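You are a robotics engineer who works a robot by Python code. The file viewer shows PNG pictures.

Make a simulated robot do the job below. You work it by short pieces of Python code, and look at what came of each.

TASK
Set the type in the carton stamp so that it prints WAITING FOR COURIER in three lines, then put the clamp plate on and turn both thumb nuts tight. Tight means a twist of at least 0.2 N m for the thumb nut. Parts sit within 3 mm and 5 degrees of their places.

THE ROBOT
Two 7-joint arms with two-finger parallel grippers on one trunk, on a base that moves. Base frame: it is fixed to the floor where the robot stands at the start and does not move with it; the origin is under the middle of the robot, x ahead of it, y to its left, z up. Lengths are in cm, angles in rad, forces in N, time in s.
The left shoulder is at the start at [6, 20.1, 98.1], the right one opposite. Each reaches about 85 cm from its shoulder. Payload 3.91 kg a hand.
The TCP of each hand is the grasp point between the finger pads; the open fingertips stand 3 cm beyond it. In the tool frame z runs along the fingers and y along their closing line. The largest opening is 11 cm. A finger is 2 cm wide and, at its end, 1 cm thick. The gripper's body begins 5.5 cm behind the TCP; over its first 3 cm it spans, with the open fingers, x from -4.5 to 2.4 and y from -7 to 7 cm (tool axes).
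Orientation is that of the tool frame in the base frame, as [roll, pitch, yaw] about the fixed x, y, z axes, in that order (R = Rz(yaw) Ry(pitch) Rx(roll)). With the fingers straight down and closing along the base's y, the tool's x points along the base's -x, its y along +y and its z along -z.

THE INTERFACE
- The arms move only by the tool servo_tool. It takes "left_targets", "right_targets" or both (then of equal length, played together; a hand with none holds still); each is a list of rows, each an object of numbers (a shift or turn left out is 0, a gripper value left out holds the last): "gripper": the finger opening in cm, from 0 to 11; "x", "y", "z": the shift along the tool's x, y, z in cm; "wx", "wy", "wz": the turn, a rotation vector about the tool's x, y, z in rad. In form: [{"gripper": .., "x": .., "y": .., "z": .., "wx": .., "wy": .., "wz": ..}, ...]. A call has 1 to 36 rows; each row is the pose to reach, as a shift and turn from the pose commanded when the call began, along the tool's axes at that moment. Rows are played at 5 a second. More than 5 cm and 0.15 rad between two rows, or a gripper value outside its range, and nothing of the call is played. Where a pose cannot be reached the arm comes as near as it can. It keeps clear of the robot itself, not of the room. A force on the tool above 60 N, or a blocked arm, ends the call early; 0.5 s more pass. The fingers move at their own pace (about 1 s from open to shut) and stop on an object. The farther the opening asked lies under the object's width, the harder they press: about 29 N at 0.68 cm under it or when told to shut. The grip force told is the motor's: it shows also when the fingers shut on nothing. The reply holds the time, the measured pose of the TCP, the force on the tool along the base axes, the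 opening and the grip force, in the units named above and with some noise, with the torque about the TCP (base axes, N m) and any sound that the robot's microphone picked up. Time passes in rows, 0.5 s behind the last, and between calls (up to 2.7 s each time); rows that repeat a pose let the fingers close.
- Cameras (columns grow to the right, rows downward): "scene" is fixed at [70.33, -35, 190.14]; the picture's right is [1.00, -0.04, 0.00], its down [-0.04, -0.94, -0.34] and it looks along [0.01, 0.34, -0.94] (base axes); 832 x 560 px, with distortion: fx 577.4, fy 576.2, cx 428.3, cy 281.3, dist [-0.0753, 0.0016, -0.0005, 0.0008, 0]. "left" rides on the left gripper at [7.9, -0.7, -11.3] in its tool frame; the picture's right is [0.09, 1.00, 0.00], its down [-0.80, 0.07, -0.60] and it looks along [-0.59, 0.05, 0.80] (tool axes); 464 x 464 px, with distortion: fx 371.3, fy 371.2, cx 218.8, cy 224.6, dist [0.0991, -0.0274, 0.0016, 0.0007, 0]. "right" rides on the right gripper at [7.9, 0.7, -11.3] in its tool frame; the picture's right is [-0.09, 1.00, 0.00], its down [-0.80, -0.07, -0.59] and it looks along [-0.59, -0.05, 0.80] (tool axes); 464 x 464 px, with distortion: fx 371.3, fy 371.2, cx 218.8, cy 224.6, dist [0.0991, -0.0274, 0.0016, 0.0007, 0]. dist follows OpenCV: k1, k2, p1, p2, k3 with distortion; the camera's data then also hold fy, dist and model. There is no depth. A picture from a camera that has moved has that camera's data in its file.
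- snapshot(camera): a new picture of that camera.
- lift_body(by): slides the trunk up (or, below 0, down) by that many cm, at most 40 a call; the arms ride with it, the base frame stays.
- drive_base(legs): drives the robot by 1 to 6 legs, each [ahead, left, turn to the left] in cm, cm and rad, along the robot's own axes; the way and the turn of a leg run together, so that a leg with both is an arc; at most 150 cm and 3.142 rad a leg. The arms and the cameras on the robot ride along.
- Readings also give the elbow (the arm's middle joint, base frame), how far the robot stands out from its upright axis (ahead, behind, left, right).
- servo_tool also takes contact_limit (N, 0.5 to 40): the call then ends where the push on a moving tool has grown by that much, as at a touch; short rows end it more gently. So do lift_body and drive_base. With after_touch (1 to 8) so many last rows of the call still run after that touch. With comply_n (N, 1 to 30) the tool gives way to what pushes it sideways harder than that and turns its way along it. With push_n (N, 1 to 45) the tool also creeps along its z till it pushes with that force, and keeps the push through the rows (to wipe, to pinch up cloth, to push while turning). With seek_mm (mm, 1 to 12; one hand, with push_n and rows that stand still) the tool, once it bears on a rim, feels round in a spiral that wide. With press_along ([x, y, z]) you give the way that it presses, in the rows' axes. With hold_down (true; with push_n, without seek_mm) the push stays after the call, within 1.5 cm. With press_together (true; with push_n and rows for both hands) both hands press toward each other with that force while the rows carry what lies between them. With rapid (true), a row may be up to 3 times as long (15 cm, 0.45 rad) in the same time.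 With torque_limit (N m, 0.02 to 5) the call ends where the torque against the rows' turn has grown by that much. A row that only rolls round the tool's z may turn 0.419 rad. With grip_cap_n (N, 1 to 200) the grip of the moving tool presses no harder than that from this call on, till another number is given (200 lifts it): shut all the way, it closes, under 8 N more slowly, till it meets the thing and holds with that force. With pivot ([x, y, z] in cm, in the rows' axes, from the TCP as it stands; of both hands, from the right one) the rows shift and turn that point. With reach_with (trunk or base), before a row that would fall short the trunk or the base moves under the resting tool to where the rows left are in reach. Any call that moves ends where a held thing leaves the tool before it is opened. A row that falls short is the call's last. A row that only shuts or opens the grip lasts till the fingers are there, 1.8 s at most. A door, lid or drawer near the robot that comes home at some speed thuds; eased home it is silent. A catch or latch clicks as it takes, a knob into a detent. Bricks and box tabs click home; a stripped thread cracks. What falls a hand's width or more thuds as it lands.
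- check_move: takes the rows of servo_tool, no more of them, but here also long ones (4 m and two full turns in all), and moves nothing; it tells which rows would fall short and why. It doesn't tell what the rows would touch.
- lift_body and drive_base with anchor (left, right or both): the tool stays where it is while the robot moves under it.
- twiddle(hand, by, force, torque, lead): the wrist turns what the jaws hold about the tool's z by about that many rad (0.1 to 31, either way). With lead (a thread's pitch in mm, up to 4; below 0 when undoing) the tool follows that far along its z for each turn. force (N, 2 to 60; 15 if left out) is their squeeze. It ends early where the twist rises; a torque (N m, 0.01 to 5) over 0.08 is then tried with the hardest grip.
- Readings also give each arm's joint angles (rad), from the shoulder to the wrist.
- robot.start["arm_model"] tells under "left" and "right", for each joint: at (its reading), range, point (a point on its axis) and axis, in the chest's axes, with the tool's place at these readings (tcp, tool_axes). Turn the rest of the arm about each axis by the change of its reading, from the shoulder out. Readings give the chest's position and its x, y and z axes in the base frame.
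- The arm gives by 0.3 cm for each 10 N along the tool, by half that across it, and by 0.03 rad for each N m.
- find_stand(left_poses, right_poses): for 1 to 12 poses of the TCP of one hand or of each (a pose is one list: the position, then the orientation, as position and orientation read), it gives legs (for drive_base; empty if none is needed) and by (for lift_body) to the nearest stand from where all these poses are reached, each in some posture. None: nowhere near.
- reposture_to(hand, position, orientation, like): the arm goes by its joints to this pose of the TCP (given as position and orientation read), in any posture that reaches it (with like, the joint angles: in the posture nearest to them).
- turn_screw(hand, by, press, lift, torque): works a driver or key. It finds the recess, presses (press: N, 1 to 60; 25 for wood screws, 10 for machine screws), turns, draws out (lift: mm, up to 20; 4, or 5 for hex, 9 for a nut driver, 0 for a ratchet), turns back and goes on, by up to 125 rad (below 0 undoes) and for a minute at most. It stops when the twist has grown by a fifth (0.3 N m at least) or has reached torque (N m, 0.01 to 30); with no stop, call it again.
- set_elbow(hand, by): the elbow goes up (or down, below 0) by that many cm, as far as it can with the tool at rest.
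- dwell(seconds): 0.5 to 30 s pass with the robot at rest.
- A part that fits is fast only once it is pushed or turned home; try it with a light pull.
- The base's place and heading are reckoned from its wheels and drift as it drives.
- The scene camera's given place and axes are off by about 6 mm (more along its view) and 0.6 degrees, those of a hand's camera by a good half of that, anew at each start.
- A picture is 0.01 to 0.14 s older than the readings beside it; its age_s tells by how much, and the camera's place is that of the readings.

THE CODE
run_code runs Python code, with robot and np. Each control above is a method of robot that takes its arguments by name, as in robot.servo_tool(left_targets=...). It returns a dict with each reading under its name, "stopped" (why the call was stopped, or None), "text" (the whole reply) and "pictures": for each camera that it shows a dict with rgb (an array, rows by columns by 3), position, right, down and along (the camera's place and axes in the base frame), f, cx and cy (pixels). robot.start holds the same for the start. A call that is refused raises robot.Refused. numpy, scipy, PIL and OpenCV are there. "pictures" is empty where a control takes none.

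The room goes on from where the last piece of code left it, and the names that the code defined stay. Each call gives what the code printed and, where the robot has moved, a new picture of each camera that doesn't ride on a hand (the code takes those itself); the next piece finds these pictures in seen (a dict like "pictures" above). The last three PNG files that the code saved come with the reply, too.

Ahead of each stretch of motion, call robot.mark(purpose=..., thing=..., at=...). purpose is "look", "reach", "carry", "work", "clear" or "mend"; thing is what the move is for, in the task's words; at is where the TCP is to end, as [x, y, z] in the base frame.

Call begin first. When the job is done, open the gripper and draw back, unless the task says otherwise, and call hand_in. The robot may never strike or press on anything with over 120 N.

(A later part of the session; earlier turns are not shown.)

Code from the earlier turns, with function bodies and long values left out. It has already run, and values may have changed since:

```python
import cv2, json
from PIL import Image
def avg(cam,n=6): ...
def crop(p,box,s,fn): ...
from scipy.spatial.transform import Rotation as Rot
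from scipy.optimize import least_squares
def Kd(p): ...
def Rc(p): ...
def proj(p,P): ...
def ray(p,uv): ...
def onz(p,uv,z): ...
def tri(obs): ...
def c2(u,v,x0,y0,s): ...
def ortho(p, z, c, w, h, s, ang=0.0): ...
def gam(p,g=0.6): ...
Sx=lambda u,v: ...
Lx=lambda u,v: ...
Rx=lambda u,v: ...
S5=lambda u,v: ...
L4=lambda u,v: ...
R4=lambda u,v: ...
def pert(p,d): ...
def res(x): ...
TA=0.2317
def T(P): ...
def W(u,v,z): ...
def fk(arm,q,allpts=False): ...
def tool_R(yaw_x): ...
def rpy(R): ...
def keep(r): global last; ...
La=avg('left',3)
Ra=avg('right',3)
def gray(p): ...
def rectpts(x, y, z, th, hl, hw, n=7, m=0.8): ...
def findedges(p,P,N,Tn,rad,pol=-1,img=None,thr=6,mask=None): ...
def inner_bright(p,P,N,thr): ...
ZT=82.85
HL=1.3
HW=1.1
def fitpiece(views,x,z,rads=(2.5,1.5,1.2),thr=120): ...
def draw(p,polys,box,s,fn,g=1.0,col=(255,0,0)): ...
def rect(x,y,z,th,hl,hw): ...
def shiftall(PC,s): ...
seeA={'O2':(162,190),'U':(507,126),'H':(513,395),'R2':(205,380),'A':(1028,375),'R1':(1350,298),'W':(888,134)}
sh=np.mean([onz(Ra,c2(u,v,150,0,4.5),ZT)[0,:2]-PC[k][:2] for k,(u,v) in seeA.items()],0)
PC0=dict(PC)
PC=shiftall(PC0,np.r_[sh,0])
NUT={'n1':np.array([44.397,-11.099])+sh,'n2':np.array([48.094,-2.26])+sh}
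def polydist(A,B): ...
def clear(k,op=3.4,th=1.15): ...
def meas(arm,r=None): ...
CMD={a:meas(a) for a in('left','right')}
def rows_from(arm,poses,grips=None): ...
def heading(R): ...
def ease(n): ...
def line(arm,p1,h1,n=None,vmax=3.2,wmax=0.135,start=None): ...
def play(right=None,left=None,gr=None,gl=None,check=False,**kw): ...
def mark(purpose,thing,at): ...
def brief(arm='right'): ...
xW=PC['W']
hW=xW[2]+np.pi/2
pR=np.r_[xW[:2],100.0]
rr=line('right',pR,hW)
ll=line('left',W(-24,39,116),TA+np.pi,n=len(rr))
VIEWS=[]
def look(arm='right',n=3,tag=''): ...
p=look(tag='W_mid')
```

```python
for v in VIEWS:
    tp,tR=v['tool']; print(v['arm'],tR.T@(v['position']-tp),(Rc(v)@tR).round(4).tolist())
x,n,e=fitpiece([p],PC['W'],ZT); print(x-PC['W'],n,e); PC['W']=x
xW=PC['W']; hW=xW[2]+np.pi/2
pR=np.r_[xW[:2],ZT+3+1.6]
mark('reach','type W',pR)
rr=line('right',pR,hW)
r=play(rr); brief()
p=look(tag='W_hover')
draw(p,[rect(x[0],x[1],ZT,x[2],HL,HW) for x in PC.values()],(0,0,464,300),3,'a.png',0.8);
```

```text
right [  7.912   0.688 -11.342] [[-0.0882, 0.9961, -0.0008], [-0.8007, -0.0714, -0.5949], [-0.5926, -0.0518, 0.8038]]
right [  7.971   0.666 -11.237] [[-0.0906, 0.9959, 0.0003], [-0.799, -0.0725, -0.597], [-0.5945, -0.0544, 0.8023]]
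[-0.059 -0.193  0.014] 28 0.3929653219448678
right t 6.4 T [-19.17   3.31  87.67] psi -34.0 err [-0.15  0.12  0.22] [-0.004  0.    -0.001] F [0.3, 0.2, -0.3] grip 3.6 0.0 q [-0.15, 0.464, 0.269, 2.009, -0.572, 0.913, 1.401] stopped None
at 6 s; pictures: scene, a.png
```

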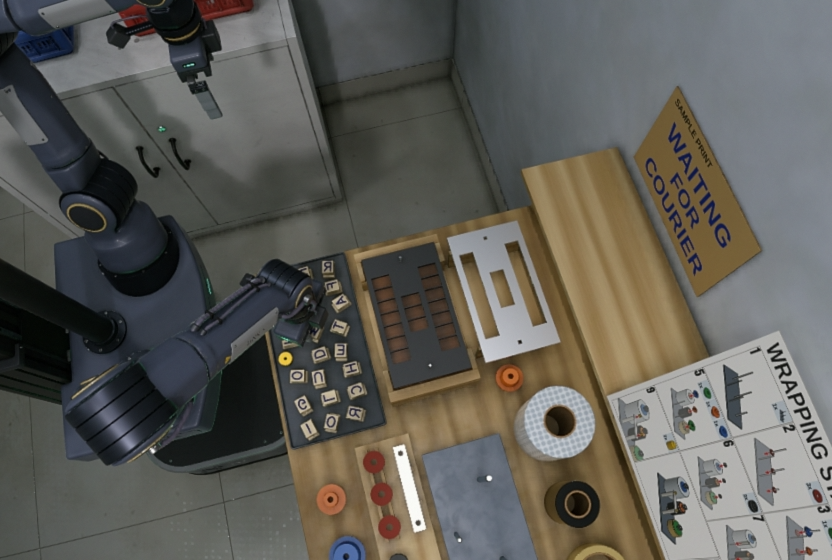

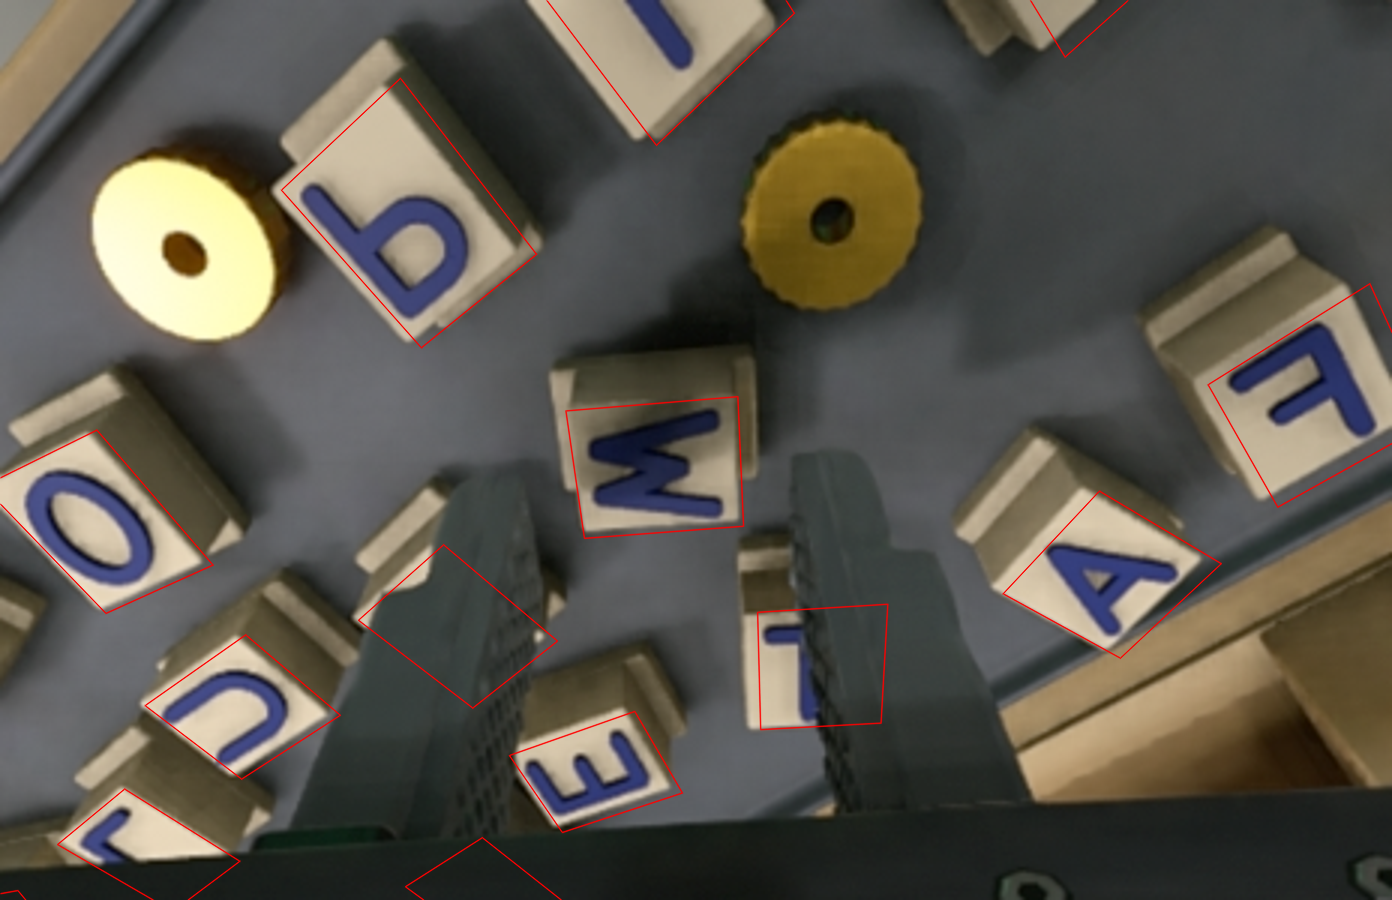

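```python
MNT={'right':np.zeros(6),'left':np.zeros(6)}
def corr(p,m=None,d=None):
    m=MNT[p['arm']] if m is None else m
    if 'Rn' not in p: p['Rn']=Rc(p)
    M=Rot.from_rotvec(m[3:]).as_matrix()@p['Rn']; pos=p['position']+m[:3]@p['Rn']
    if d is not None: M=M@Rot.from_rotvec(d[3:]).as_matrix().T; pos=pos+d[:3]
    gray(p); q=dict(p); q['position']=pos; q['right'],q['down'],q['along']=M; q['M']=M; return q
def Rc(p):
    if 'M' in p: return p['M']
    M=np.array([p['right'],p['down'],p['along']],float)
    U_,_,Vt=np.linalg.svd(M); return U_@Vt
def fingermask(p):
    # gripper body and fingers, from their shape in the tool frame
    g=p['grip']/2; m=np.zeros((464,464),np.uint8); q=toolcam(p['arm'])
    for s in(1,-1):
        for (z0,z1,x0,x1,t0,t1) in((3.1,-0.5,1.15,1.3,1.25,1.55),(0.5,-5.5,1.35,1.6,1.9,2.4)):
            P=[(sx*x,s*y,z) for z,x,t in((z0,x0,t0),(z1,x1,t1)) for sx in(1,-1) for y in(g-0.12,g+t)]
            cv2.fillConvexPoly(m,cv2.convexHull(proj(q,P).round().astype(np.int32)),1)
    b=[(0,286),(464,257)] if p['arm']=='right' else [(0,246),(464,278)]
    cv2.fillConvexPoly(m,np.array(b+[(464,464),(0,464)],np.int32),1)
    return m>0
def nommount(arm):
    a=0.0895*(1 if arm=='right' else -1); b=0.638; r=7.95
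    rt=np.array([-np.sin(a),np.cos(a),0]); al=np.array([-np.sin(b)*np.cos(a),-np.sin(b)*np.sin(a),np.cos(b)])
    return np.array([r*np.cos(a),r*np.sin(a),-11.29]),np.array([rt,np.cross(al,rt),al])
def toolcam(arm,m=None):
    t,M=nommount(arm); m=MNT[arm] if m is None else m
    q={k:Ra[k] for k in('f','fy','cx','cy','dist')}; q['position']=t+m[:3]@M; q['M']=Rot.from_rotvec(m[3:]).as_matrix()@M; return q
def toolpose(p):
    t,M=nommount(p['arm']); R=Rc({k:p[k] for k in('right','down','along')}).T@M; return p['position']-R@t,R
for v in VIEWS:
    v.setdefault('pieces',list(PC)); tp,tR=toolpose(v); print(v['tag'],(tp-v['cmd'][0]).round(3),Rot.from_matrix(tR@v['cmd'][1].T).as_rotvec().round(4),(tp-v['tool'][0]).round(3))
def BA(views,rads=(5,3,2,1.5),arm='right',verbose=True):
    global ZT,HL,HW
    ks=list(PC); nv=len(views)
    x=np.r_[MNT[arm],ZT,HL,HW,np.concatenate([v.get('d',np.zeros(6)) for v in views]),np.concatenate([PC[k] for k in ks])]; x0=x.copy()
    o9=9+6*nv; sd=np.tile([.03,.03,.03,.001,.001,.001],nv)
    for rad in rads:
        M=[]
        for i,v in enumerate(views):
            q=corr(v,x[:6],x[9+6*i:15+6*i]); mk=fingermask(v); L=[]
            for j,k in enumerate(ks):
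                if k not in v['pieces']: continue
                y=x[o9+3*j:o9+3*j+3]; c=proj(q,[y[0],y[1],x[6]])[0]
                if not(-20<c[0]<484 and -20<c[1]<300): continue
                P,N,Tn=rectpts(y[0],y[1],x[6],y[2],x[7],x[8]); e,n,ok,w=findedges(q,P,N,Tn,rad,thr=9,mask=mk); ok&=inner_bright(q,P,N,130)
                if ok.sum()>3: L.append((j,e,n,ok))
            M.append(L)
        def f(x):
            r=[x[:6]/np.array([.25,.25,.25,.004,.004,.004]),x[9:o9]/sd,(x[o9:]-x0[o9:])/0.5]
            for i,v in enumerate(views):
                if not M[i]: continue
                q=corr(v,x[:6],x[9+6*i:15+6*i])
                P=np.vstack([rectpts(x[o9+3*j],x[o9+3*j+1],x[6],x[o9+3*j+2],x[7],x[8])[0][ok] for j,e,n,ok in M[i]])
                e=np.vstack([e[ok] for j,e,n,ok in M[i]]); n=np.vstack([n[ok] for j,e,n,ok in M[i]])
                d=((proj(q,P)-e)*n).sum(1)/0.35
                r.append(np.sign(d)*np.sqrt(np.log1p(d*d)))
            return np.concatenate(r)
        o=least_squares(f,x,max_nfev=12,x_scale='jac'); x=o.x
    cov=np.linalg.inv(o.jac.T@o.jac); s=np.sqrt(np.diag(cov))
    MNT[arm]=x[:6]; ZT,HL,HW=x[6:9]
    for i,v in enumerate(views): v['d']=x[9+6*i:15+6*i]
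    for j,k in enumerate(ks): PC[k]=x[o9+3*j:o9+3*j+3]
    if verbose:
        print('mount',x[:6].round(4),'sd',s[:6].round(4),'ZT,HL,HW',x[6:9],s[6:9],'rms',o.fun[len(x)-3:].std(),len(o.fun))
        for v in views: print(v['tag'],v['d'].round(4))
import time; t0=time.time()
BA(VIEWS); print(time.time()-t0)
q=corr(p,None,p['d'])
im=draw(q,[rect(x[0],x[1],ZT,x[2],HL,HW) for x in PC.values()],(0,0,464,300),3,'a.png',0.8)
tc=toolcam('right'); tc['rgb']=p['rgb']
g=1.8
draw(tc,[np.array([(1,s*g,3),(-1,s*g,3),(-1,s*g,0),(1,s*g,0)]) for s in(1,-1)]+[np.array([(1,s*g,3),(1,s*(g+1),3),(1,s*(g+1),0),(1,s*g,0)]) for s in(1,-1)],(110,100,350,280),5.5,'b.png',0.6);
```

```text
start [-0.002 -0.004  0.045] [0.001 0.001 0.001] [-0.002 -0.004  0.045]
W_mid [-0.072  0.115  0.061] [0.002 0.002 0.005] [-0.054 -0.043 -0.039]
W_hover [ 0.092 -0.03   0.096] [-0.002  0.002  0.003] [ 0.241 -0.151 -0.124]
mount [ 0.075 -0.121 -0.106 -0.004  0.005 -0.001] sd [0.105 0.168 0.209 0.001 0.002 0.003] ZT,HL,HW [82.45   1.298  1.098] [0.255 0.003 0.002] rms 0.3946365487526293 997
start [ 0.022 -0.015 -0.008 -0.001 -0.001  0.   ]
W_mid [ 0.01  -0.007 -0.011  0.001  0.     0.001]
W_hover [-0.022  0.034  0.019  0.001  0.    -0.001]
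15.528090715408325
at 6 s; pictures: a.png, b.png
```

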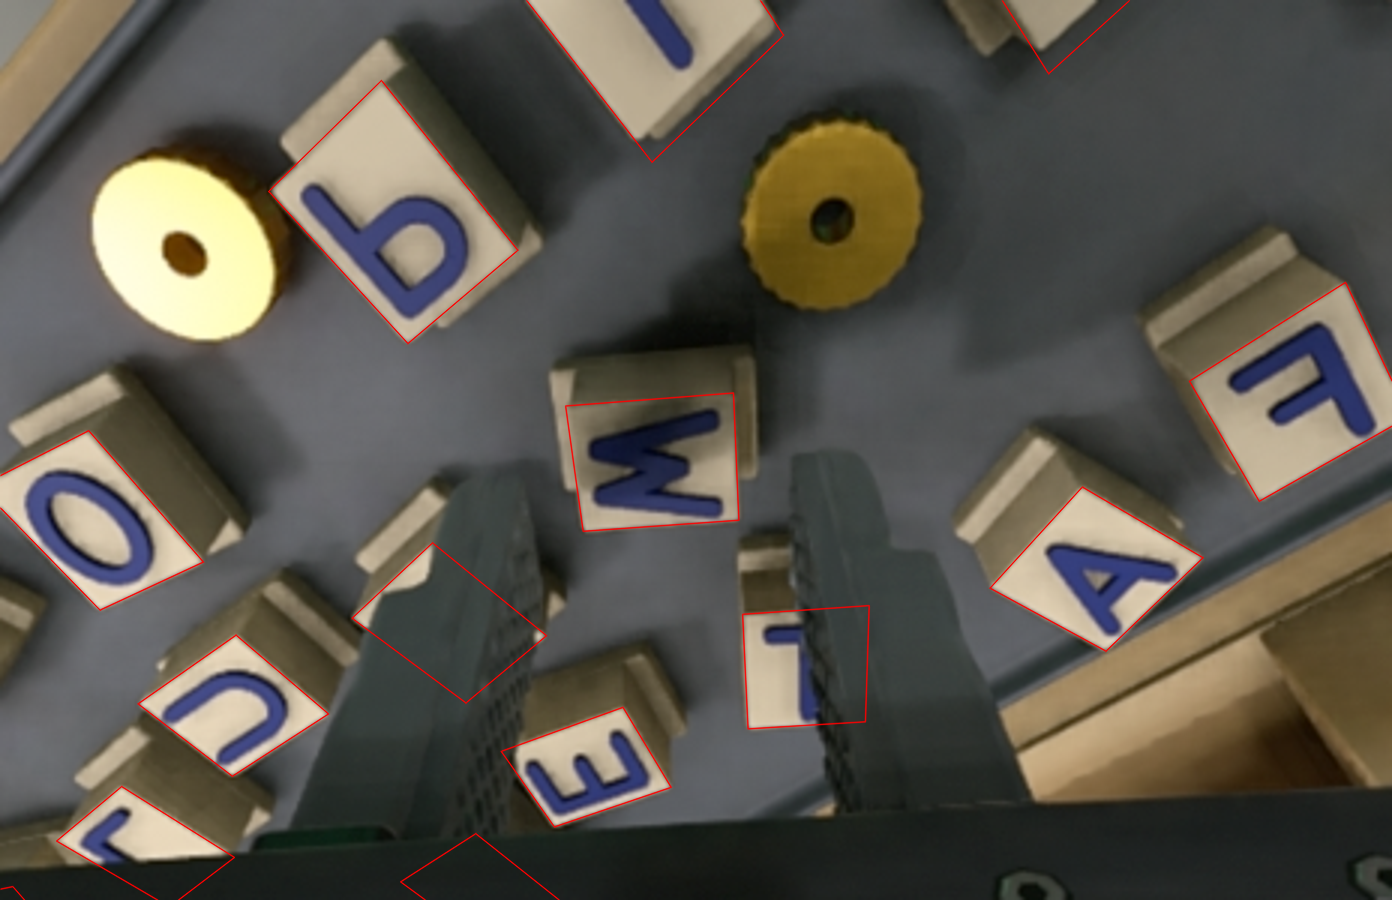

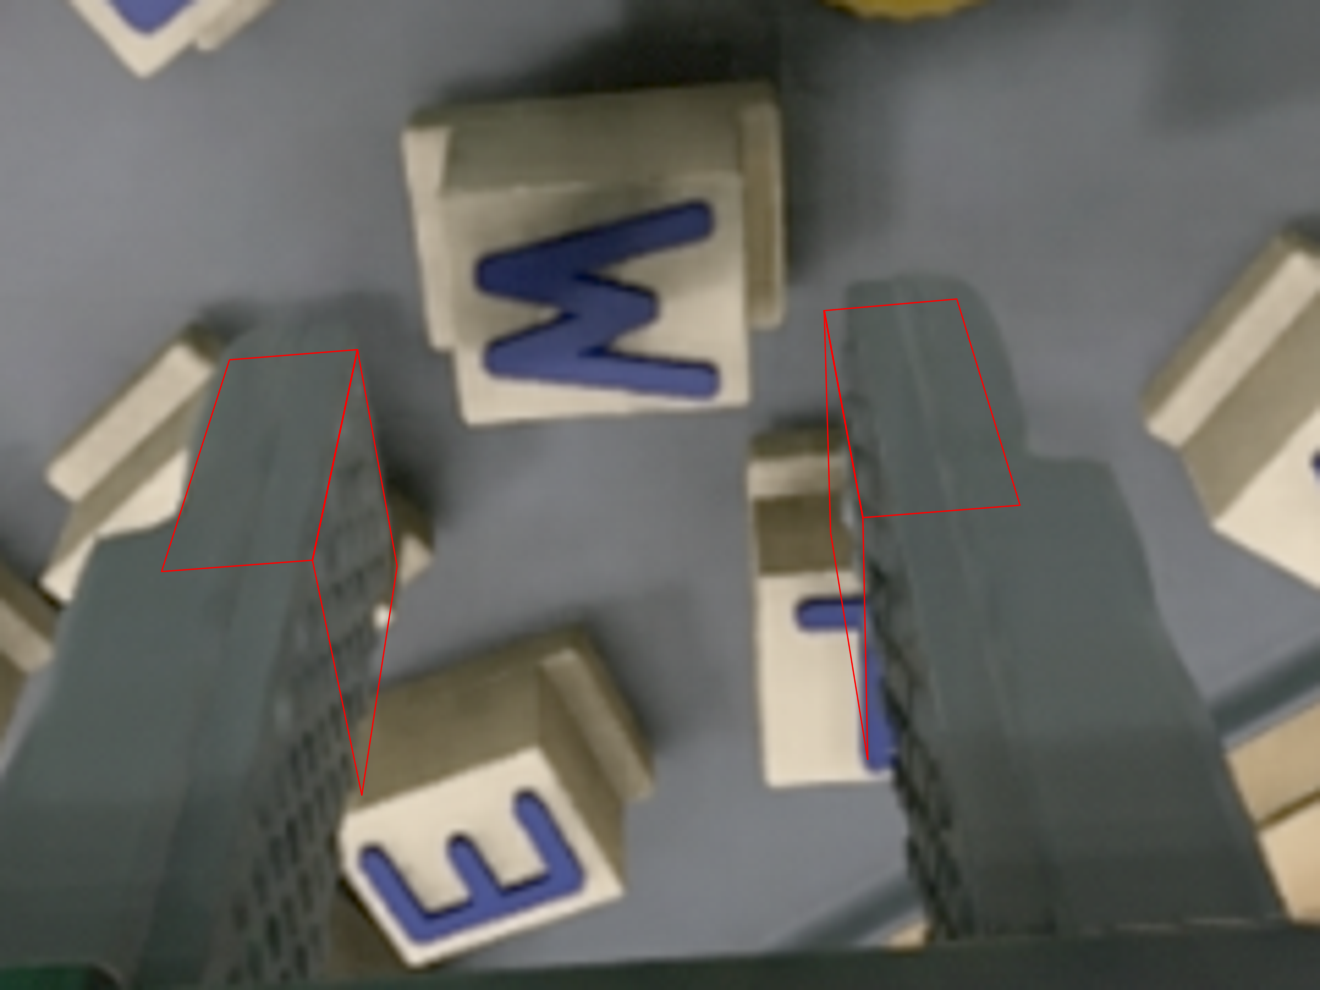

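```python
for i in range(4):
    s=robot.snapshot(camera='right'); pp=s['pictures']['right']; print(pp['position'],pp['along'],pp['right'],pp['age_s'],s['text'])
print(p['position'],p['along'],p['right'])
pm=VIEWS[1]
a=crop(gam(Ra,0.7),(60,140,130,230),8,'a.png'); b=crop(gam(Ra,0.7),(335,120,405,210),8,'a.png')
c=crop(gam(pm,0.7),(120,140,190,230),8,'a.png'); d=crop(gam(pm,0.7),(250,130,320,220),8,'a.png')
Image.fromarray(np.vstack([np.hstack([a,b]),np.hstack([c,d])])).save('a.png')
```

```text
[43.13 -2.25 98.84] [ 0.536 -0.259 -0.804] [ 0.433  0.901 -0.002] 0.054 taken
[43.13 -2.25 98.84] [ 0.536 -0.259 -0.804] [ 0.433  0.901 -0.002] 0.054 taken
[43.13 -2.25 98.84] [ 0.536 -0.259 -0.804] [ 0.433  0.901 -0.002] 0.054 taken
[43.13 -2.25 98.84] [ 0.536 -0.259 -0.804] [ 0.433  0.901 -0.002] 0.054 taken
[43.13 -2.25 98.84] [ 0.536 -0.259 -0.804] [ 0.433  0.901 -0.002]
at 6 s; pictures: a.png
```

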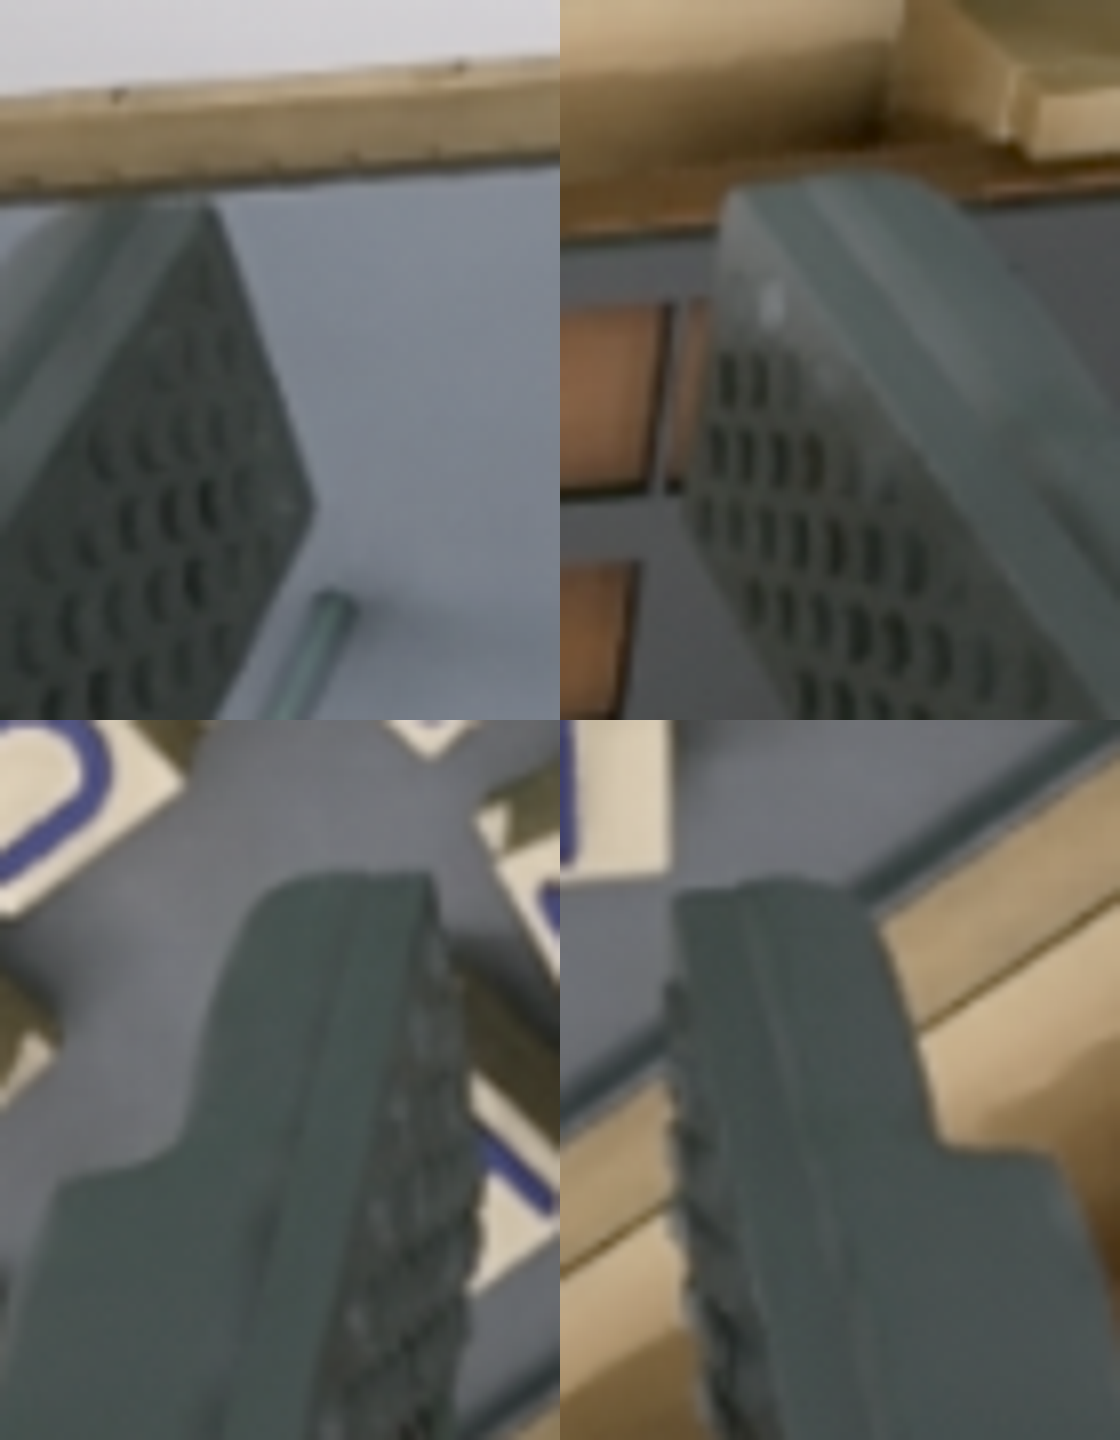

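```python
FO=[(10.98,-1,1,c2(212,198,60,140,8)),(10.98,-1,-1,c2(317,510,60,140,8)),(10.98,1,1,c2(168,190,335,120,8)),(10.98,1,-1,c2(120,505,335,120,8)),(3.6,-1,1,c2(430,152,120,140,8)),(3.6,1,1,c2(113,177,250,130,8))]
m0=MNT['right'].copy()
def ff(x):
    tc=toolcam('right',x[:6]); r=[x[:3]/.25,(x[3:6]-m0[3:])/np.array([.001,.002,.003]),[(x[6]-1)/.1,(x[7]-3)/.03,x[8]/.1]]
    for g,s,sx,uv in FO: r.append((proj(tc,[sx*x[6],s*(g/2+x[8]),x[7]])[0]-uv)/0.5)
    return np.concatenate(r)
o=least_squares(ff,np.r_[m0,1,3,0]); print(o.x.round(4),o.fun.round(1),np.sqrt(np.diag(np.linalg.inv(o.jac.T@o.jac))).round(4)); mF=o.x.copy()
print(toolcam('right',o.x[:6])['position'],toolcam('right',m0)['position'])
```

```text
[ 0.015  0.085  0.103 -0.004  0.004  0.001  0.942  2.999  0.092] [ 0.1  0.3  0.4  0.  -0.4  0.5 -0.6 -0.   0.9  0.5  1.8  0.  -1.4  0.  -0.9  0.4  1.4 -0.3  0.2 -0.6 -1. ] [0.035 0.028 0.077 0.001 0.002 0.002 0.011 0.03  0.021]
[  7.787   0.714 -11.258] [  8.071   0.799 -11.303]
at 6 s; pictures: none, as the robot has not moved
```

```python
def fingerres(m,arm='right'):
    tc=toolcam(arm,m); F=FO if arm=='right' else FOL
    P=np.array([[sx*0.945,s*(g/2+0.09),3.0] for g,s,sx,uv in F]); return ((proj(tc,P)-np.array([f[3] for f in F]))/0.8).ravel()
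def BA(views,rads=(3,2,1.5),arm='right',verbose=True):
    global ZT
    ks=list(PC); nv=len(views)
    x=np.r_[MNT[arm],ZT,0,0,np.concatenate([v.get('d',np.zeros(6)) for v in views]),np.concatenate([PC[k] for k in ks])]; x0=x.copy()
    o9=9+6*nv; sd=np.tile([.03,.03,.03,.001,.001,.001],nv)
    for rad in rads:
        M=[]
        for i,v in enumerate(views):
            q=corr(v,x[:6],x[9+6*i:15+6*i]); mk=fingermask(v); L=[]
            for j,k in enumerate(ks):
                if k not in v['pieces']: continue
                y=x[o9+3*j:o9+3*j+3]; c=proj(q,[y[0],y[1],x[6]])[0]
                if not(-20<c[0]<484 and -20<c[1]<300): continue
                P,N,Tn=rectpts(y[0],y[1],x[6],y[2],1.3,1.1); e,n,ok,w=findedges(q,P,N,Tn,rad,thr=9,mask=mk); ok&=inner_bright(q,P,N,130)
                if ok.sum()>3: L.append((np.full(ok.sum(),j),rectpts(0,0,0,0,1.3,1.1)[0][ok],e[ok],n[ok]))
            M.append([np.concatenate(a) for a in zip(*L)] if L else None)
        def f(x):
            r=[x[:6]/np.array([.25,.25,.25,.004,.004,.004]),x[7:9]/.05,x[9:o9]/sd,(x[o9:]-x0[o9:])/0.5,fingerres(x[:6],arm)]
            Y=x[o9:].reshape(-1,3)
            for i,v in enumerate(views):
                if M[i] is None: continue
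                j,l,e,n=M[i]; q=corr(v,x[:6],x[9+6*i:15+6*i]); y=Y[j]; c,s=np.cos(y[:,2]),np.sin(y[:,2]); l=l[:,:2]*(1+x[7:9])
                P=np.c_[y[:,0]+c*l[:,0]-s*l[:,1],y[:,1]+s*l[:,0]+c*l[:,1],np.full(len(j),x[6])]
                d=((proj(q,P)-e)*n).sum(1)/0.35
                r.append(np.sign(d)*np.sqrt(np.log1p(d*d)))
            return np.concatenate(r)
        o=least_squares(f,x,max_nfev=12,x_scale='jac'); x=o.x
    s=np.sqrt(np.diag(np.linalg.inv(o.jac.T@o.jac)))
    MNT[arm]=x[:6]; ZT=x[6]
    for i,v in enumerate(views): v['d']=x[9+6*i:15+6*i]
    for j,k in enumerate(ks): PC[k]=x[o9+3*j:o9+3*j+3]
    if verbose:
        print('mount',x[:6].round(4),'sd',s[:6].round(4),'ZT',x[6:9],s[6:9],'rms',o.fun[len(x):].std(),len(o.fun),toolcam(arm)['position'])
        for v in views: print(v['tag'],v['d'].round(4))
np.set_printoptions(precision=4)
HL,HW=1.3,1.1
BA(VIEWS,rads=(3,3,2,1.5))
def model(x,zt,H=2.0,hf=0.5,FL=1.65):
    return [rect(x[0],x[1],zt,x[2],HL,HW),rect(x[0],x[1],zt-H+hf,x[2],FL,HW),rect(x[0],x[1],zt-H,x[2],FL,HW),rect(x[0],x[1],zt-H+hf,x[2],HL,HW)]
q=corr(p,None,p['d'])
a=draw(q,sum([model(PC[k],ZT) for k in('F','A','E','O1','P','W','U')],[]),(300,60,464,230),6,'a.png',0.8)
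b=draw(q,sum([model(PC[k],ZT) for k in('F','A','E','O1','P','W','U')],[]),(0,100,260,290),5,'b.png',0.8)
```

```text
mount [ 0.0294  0.1005  0.073  -0.0046  0.0048  0.0012] sd [0.0292 0.0265 0.0448 0.0013 0.0016 0.0018] ZT [82.4929 -0.0044 -0.0046] [0.0586 0.0018 0.0019] rms 0.3978735057953452 1023 [  7.7918   0.7287 -11.2913]
start [ 0.014  -0.032  -0.0161 -0.0019 -0.0004  0.    ]
W_mid [ 0.0113  0.0024 -0.0222  0.0009  0.      0.001 ]
W_hover [-0.0375  0.0389  0.0383  0.0009  0.0002 -0.0013]
at 6 s; pictures: a.png, b.png
```

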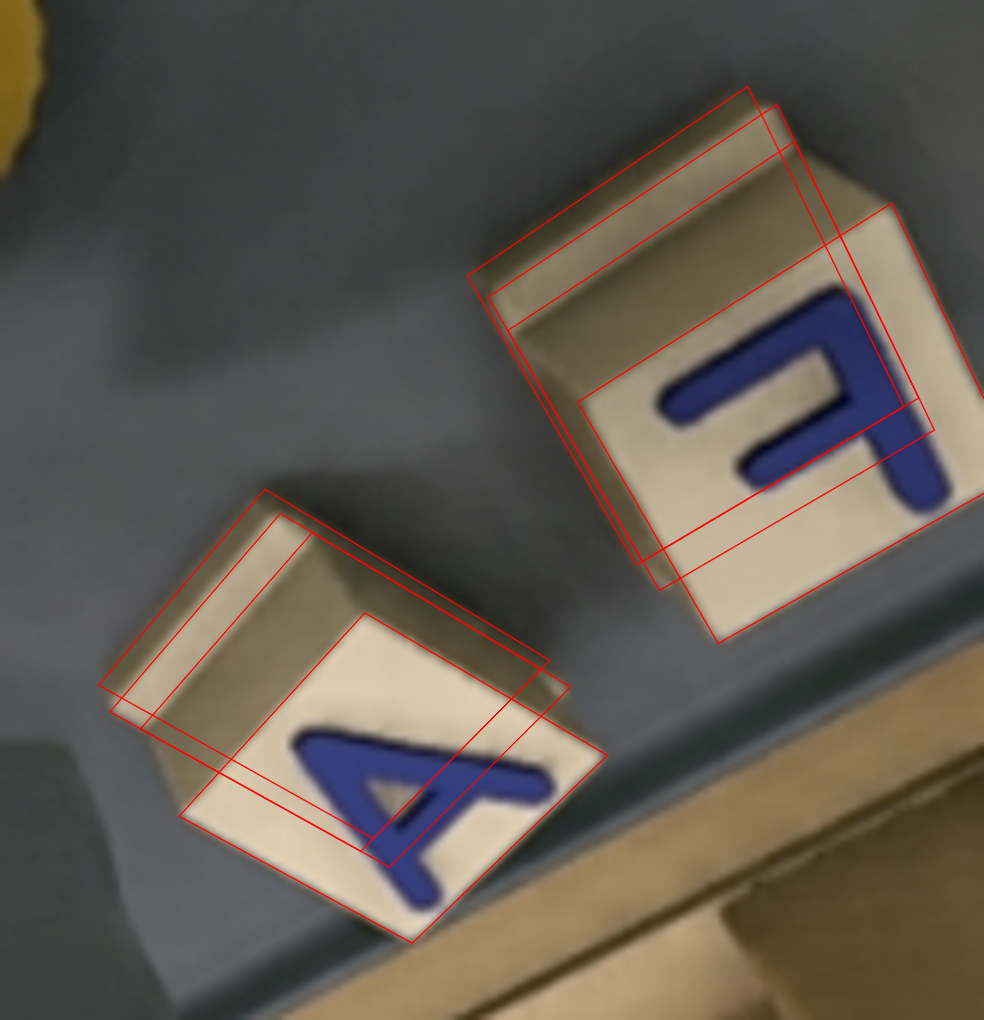

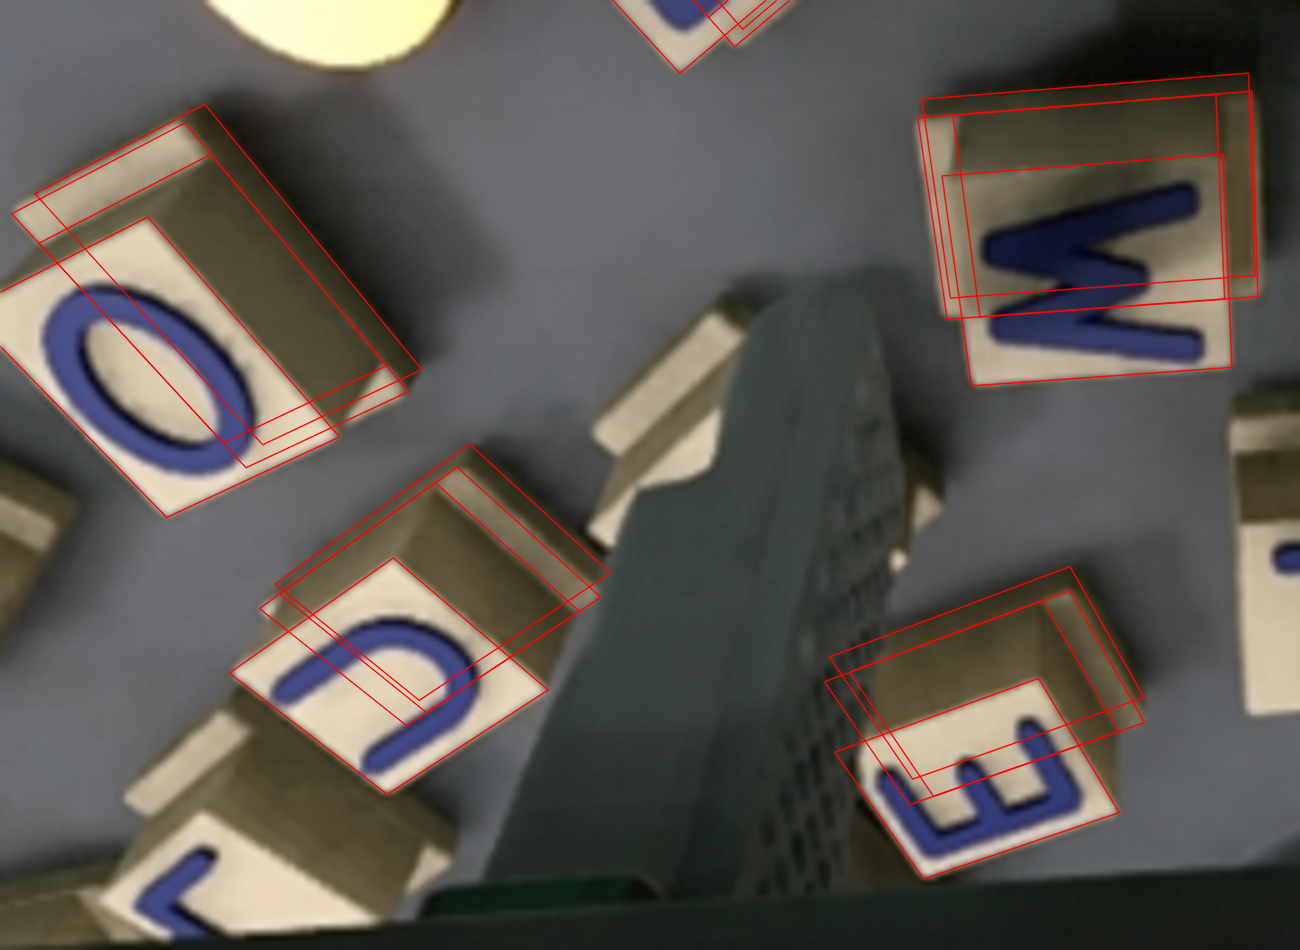

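```python
def slots(s):
    # s: x,y,z,th,pitch,rowpitch,a,b ; returns dict (row,col)->xy ; row 0 = far, col 0 = right (first letter)
    e=np.array([np.cos(s[3]),np.sin(s[3])]); f=np.array([-e[1],e[0]]); out={}
    for r,n in enumerate((7,3,7)):
        for c in range(n): out[(r,c)]=s[:2]+(1-r)*s[5]*e+(c-(n-1)/2)*s[4]*f
    return out
def spts(s,keys):
    sl=slots(s); A=[rectpts(sl[k][0],sl[k][1],s[2],s[3],s[6],s[7],n=5,m=0.7) for k in keys]
    return [np.vstack(a) for a in zip(*A)]
qa=corr(Ra,None,Ra['d']); qm=corr(pm,None,pm['d'])
man=[(qa,c2(450,748,150,0,4.5),(2,0),-1,-1),(qa,c2(456,853,150,0,4.5),(2,0),1,-1),(qa,c2(464,1014,150,0,4.5),(0,0),-1,-1),(qa,c2(469,1097,150,0,4.5),(0,0),1,-1),(qa,c2(877,856,150,0,4.5),(1,2),-1,1),(qa,c2(624,969,150,0,4.5),(1,0),1,-1),(qa,c2(533,742,150,0,4.5),(2,0),-1,1),
(qm,c2(1170,580,0,0,3),(2,6),-1,1),(qm,c2(1228,665,0,0,3),(2,6),1,1),(qm,c2(1084,630,0,0,3),(2,6),-1,-1)]
def f(s):
    sl=slots(s); e=np.array([np.cos(s[3]),np.sin(s[3])]); g=np.array([-e[1],e[0]])
    return np.concatenate([proj(q,np.r_[sl[k]+a*s[6]*e+b*s[7]*g,s[2]])[0]-uv for q,uv,k,a,b in man])
o=least_squares(f,[69.7,-3.9,87.1,TA,2.45,4.5,1.75,1.15]); ST=o.x; print(ST,o.fun.round(1))
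def stampedges(q,s,keys,rad,mk):
    P,N,Tn=spts(s,keys); vis=((q['position']-P)*N).sum(1)   # <0: the wall is seen
    rgb=q['rgb'].astype(float)
    e1,n1,ok1,w1=findedges(q,P,N,Tn,rad,pol=1,img=rgb[...,2]*.5+rgb[...,1]*.5,thr=5,mask=mk)
    e2,n2,ok2,w2=findedges(q,P,N,Tn,rad,pol=-1,img=rgb[...,0]-0.7*rgb[...,2],thr=4,mask=mk)
    dz=q['position'][2]-s[2]; seen_=vis<-0.22*dz; hid=vis>0.03*dz
    e=np.where(seen_[:,None],e1,e2); ok=(seen_&ok1)|(hid&ok2)
    return e,n1,ok,seen_
ALLS=list(slots(ST))
def fitstamp(views,s,free,rads=(2,1.5,1.2)):
    s=s.copy(); free=list(free)
    for rad in rads:
        M=[]
        for v in views:
            q=corr(v,None,v.get('d')); keys=v.get('empty',ALLS); mk=fingermask(v)|v.get('occ',False)
            M.append((q,keys)+stampedges(q,s,keys,rad,mk))
        def f(y):
            t=s.copy(); t[free]=y
            return np.concatenate([((proj(q,spts(t,keys)[0])-e)*n).sum(1)[ok] for q,keys,e,n,ok,sn in M])
        o=least_squares(f,s[free],loss='cauchy',f_scale=0.4); s[free]=o.x
    return s,len(o.fun),np.sqrt(np.mean(o.fun**2))
ST,n,e=fitstamp([Ra,pm],ST,range(8)); print(ST,n,e)
def stamppolys(s): return [rect(c[0],c[1],s[2],s[3],s[6],s[7]) for c in slots(s).values()]
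draw(qa,stamppolys(ST),(210,140,400,260),7,'a.png',0.7); draw(qm,stamppolys(ST),(280,170,464,280),7,'b.png',0.7);
```

```text
[69.9789 -4.0078 87.3291  0.2329  2.473   4.6299  1.6757  1.1324] [ 0.3  0.3  0.  -0.2 -0.1  0.  -0.3 -0.   0.3  0.1 -0.   0.  -0.1  0.1 -0.   0.1  0.1  0.1 -0.2 -0.3]
[69.9088 -4.04   87.4347  0.2343  2.4647  4.5895  1.7089  1.1397] 253 0.3319004006130907
at 6 s; pictures: a.png, b.png
```

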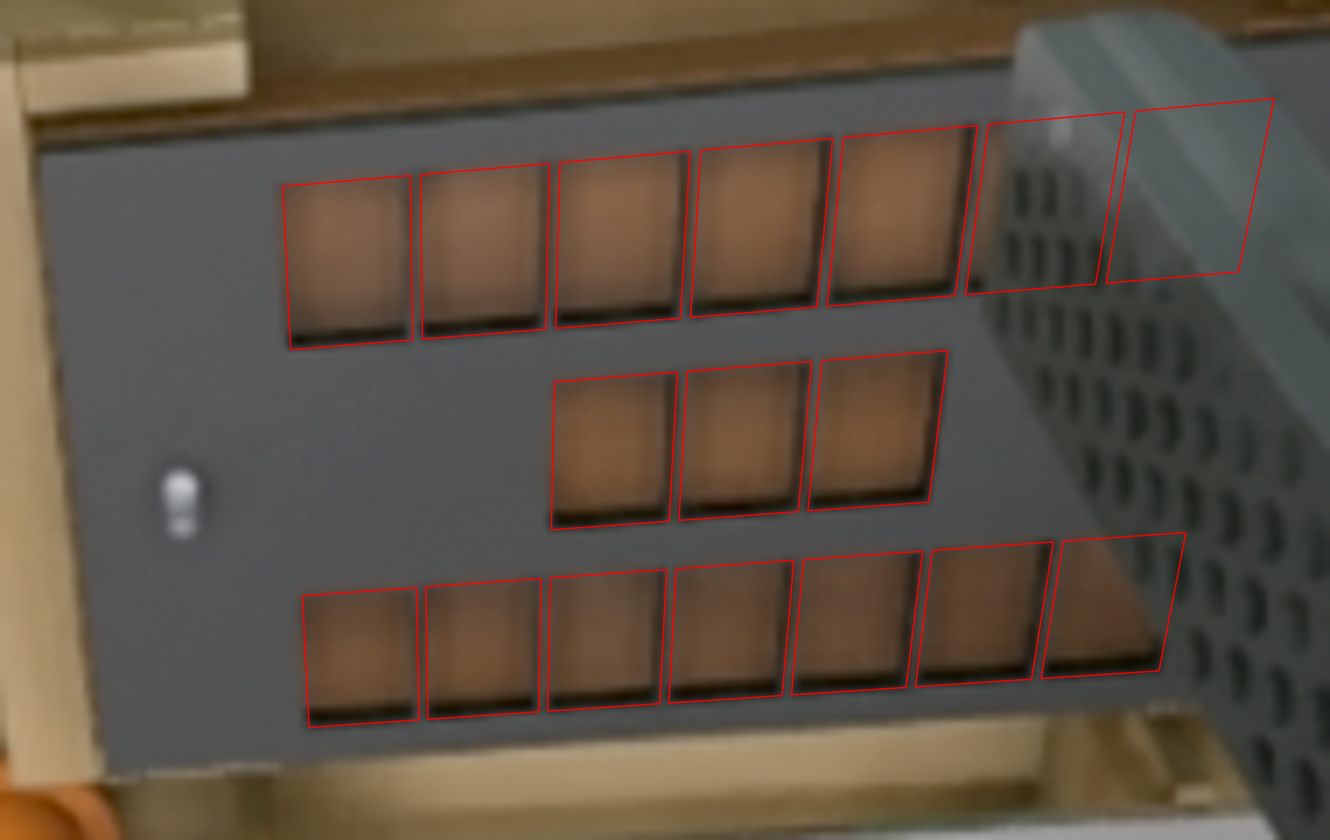

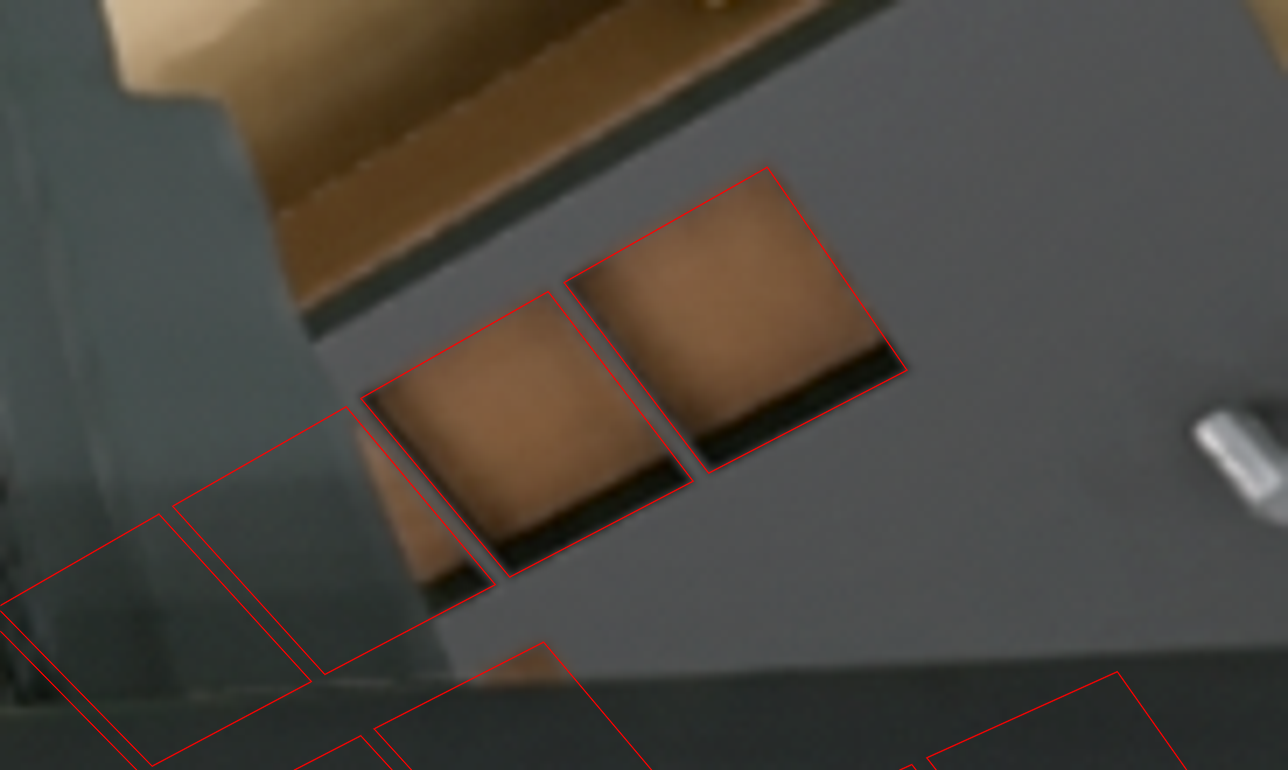

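```python
def route(pts,rads,h0,h1,ta=0.0,tb=0.0,vmax=3.0,wmax=0.135,slow0=1.2,slow1=0.7,tilt0=None):
    pts=[np.asarray(a,float) for a in pts]; C=[pts[0]]
    for i in range(1,len(pts)-1):
        a,b,c=pts[i-1:i+2]; la,lc=np.linalg.norm(a-b),np.linalg.norm(c-b)
        ra,rc=rads[i-1] if not np.isscalar(rads[i-1]) else (rads[i-1],)*2
        ra=min(ra,la*(1 if i==1 else .5)); rc=min(rc,lc*(1 if i==len(pts)-2 else .5))
        A=b+(a-b)/la*ra; B=b+(c-b)/lc*rc
        C+=[(1-t)**2*A+2*t*(1-t)*b+t*t*B for t in np.linspace(0,1,15)]
    C.append(pts[-1]); C=np.array(C); s=np.r_[0,np.cumsum(np.linalg.norm(np.diff(C,axis=0),axis=1)+1e-9)]; L=s[-1]
    ss=np.linspace(0,L,600); P=np.c_[[np.interp(ss,s,C[:,k]) for k in range(3)]].T
    w=np.clip((ss-ta)/max(L-ta-tb,1e-6),0,1); w=0.6*w+0.4*(3*w*w-2*w**3); H=h0+(h1-h0)*w
    v=np.minimum(vmax,np.minimum(np.sqrt(slow0**2+1.2*ss),np.sqrt(slow1**2+1.0*(L-ss))))
    dt=np.maximum(np.diff(ss)/v[1:],np.abs(np.diff(H))/wmax); t=np.r_[0,np.cumsum(dt)]; n=int(np.ceil(t[-1])); tt=np.arange(1,n+1)/n*t[-1]
    return [(np.array([np.interp(x,t,P[:,k]) for k in range(3)]),tool_R(np.interp(x,t,H))) for x in tt]
def actual(v):
    # true tool pose of a view, with its own small correction
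    tp,tR=toolpose(v); d=v.get('d')
    if d is not None:
        Rd=Rot.from_rotvec(d[3:]).as_matrix(); tp=v['position']+d[:3]+Rd@(tp-v['position']); tR=Rd@tR
    return tp,tR
def corrected(v,p1,R1):
    # pose to command so that the true tool ends at p1,R1
    tp,tR=actual(v); cp,cR=v['cmd']; return p1+(cp-tp),R1@tR.T@cR
def blend(arm,p1,R1,ss,sxy=None):
    p0,R0_=CMD[arm]; w=Rot.from_matrix(R1@R0_.T).as_rotvec(); sxy=ss if sxy is None else sxy
    return [(p0+np.array([b,b,a])*(p1-p0),Rot.from_rotvec(w*b).as_matrix()@R0_) for a,b in zip(ss,sxy)]
GD=1.0
xW=PC['W']; p1,R1_=corrected(p,np.r_[xW[:2],ZT-GD+3],tool_R(xW[2]+np.pi/2))
print(p1-CMD['right'][0],Rot.from_matrix(R1_@CMD['right'][1].T).as_rotvec())
rr=blend('right',p1,R1_,[.25,.55,.85,1,1],[.6,1,1,1,1])
mark('reach','type W',p1)
r=play(rr+[rr[-1]],gr=[None]*5+[1.5]); brief()
p=look(tag='W_grip'); p['pieces']=[k for k in PC if k!='W']
tp,tR=toolpose(p); print(tp-p['cmd'][0],Rot.from_matrix(tR@p['cmd'][1].T).as_rotvec())
draw(corr(p),sum([model(x,ZT,1.95,.55,1.7) for k,x in PC.items() if k=='W'],[])+[rect(x[0],x[1],ZT,x[2],HL,HW) for x in PC.values()],(80,40,380,280),4.5,'a.png',0.7);
```

```text
[-0.0246 -0.1132 -3.087 ] [ 0.001  -0.0016 -0.0086]
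right t 8.2 T [-19.23   3.02  84.51] psi -34.5 err [-0.11 -0.07  0.15] [-0.003   0.0035 -0.0014] F [0.2, -0.5, -0.5] grip 2.47 28.7 q [-0.126, 0.531, 0.255, 2.044, -0.644, 0.826, 1.463] stopped None
[-0.0512 -0.1071  0.1308] [-0.0023  0.0032  0.0006]
at 8 s; pictures: scene, a.png
```

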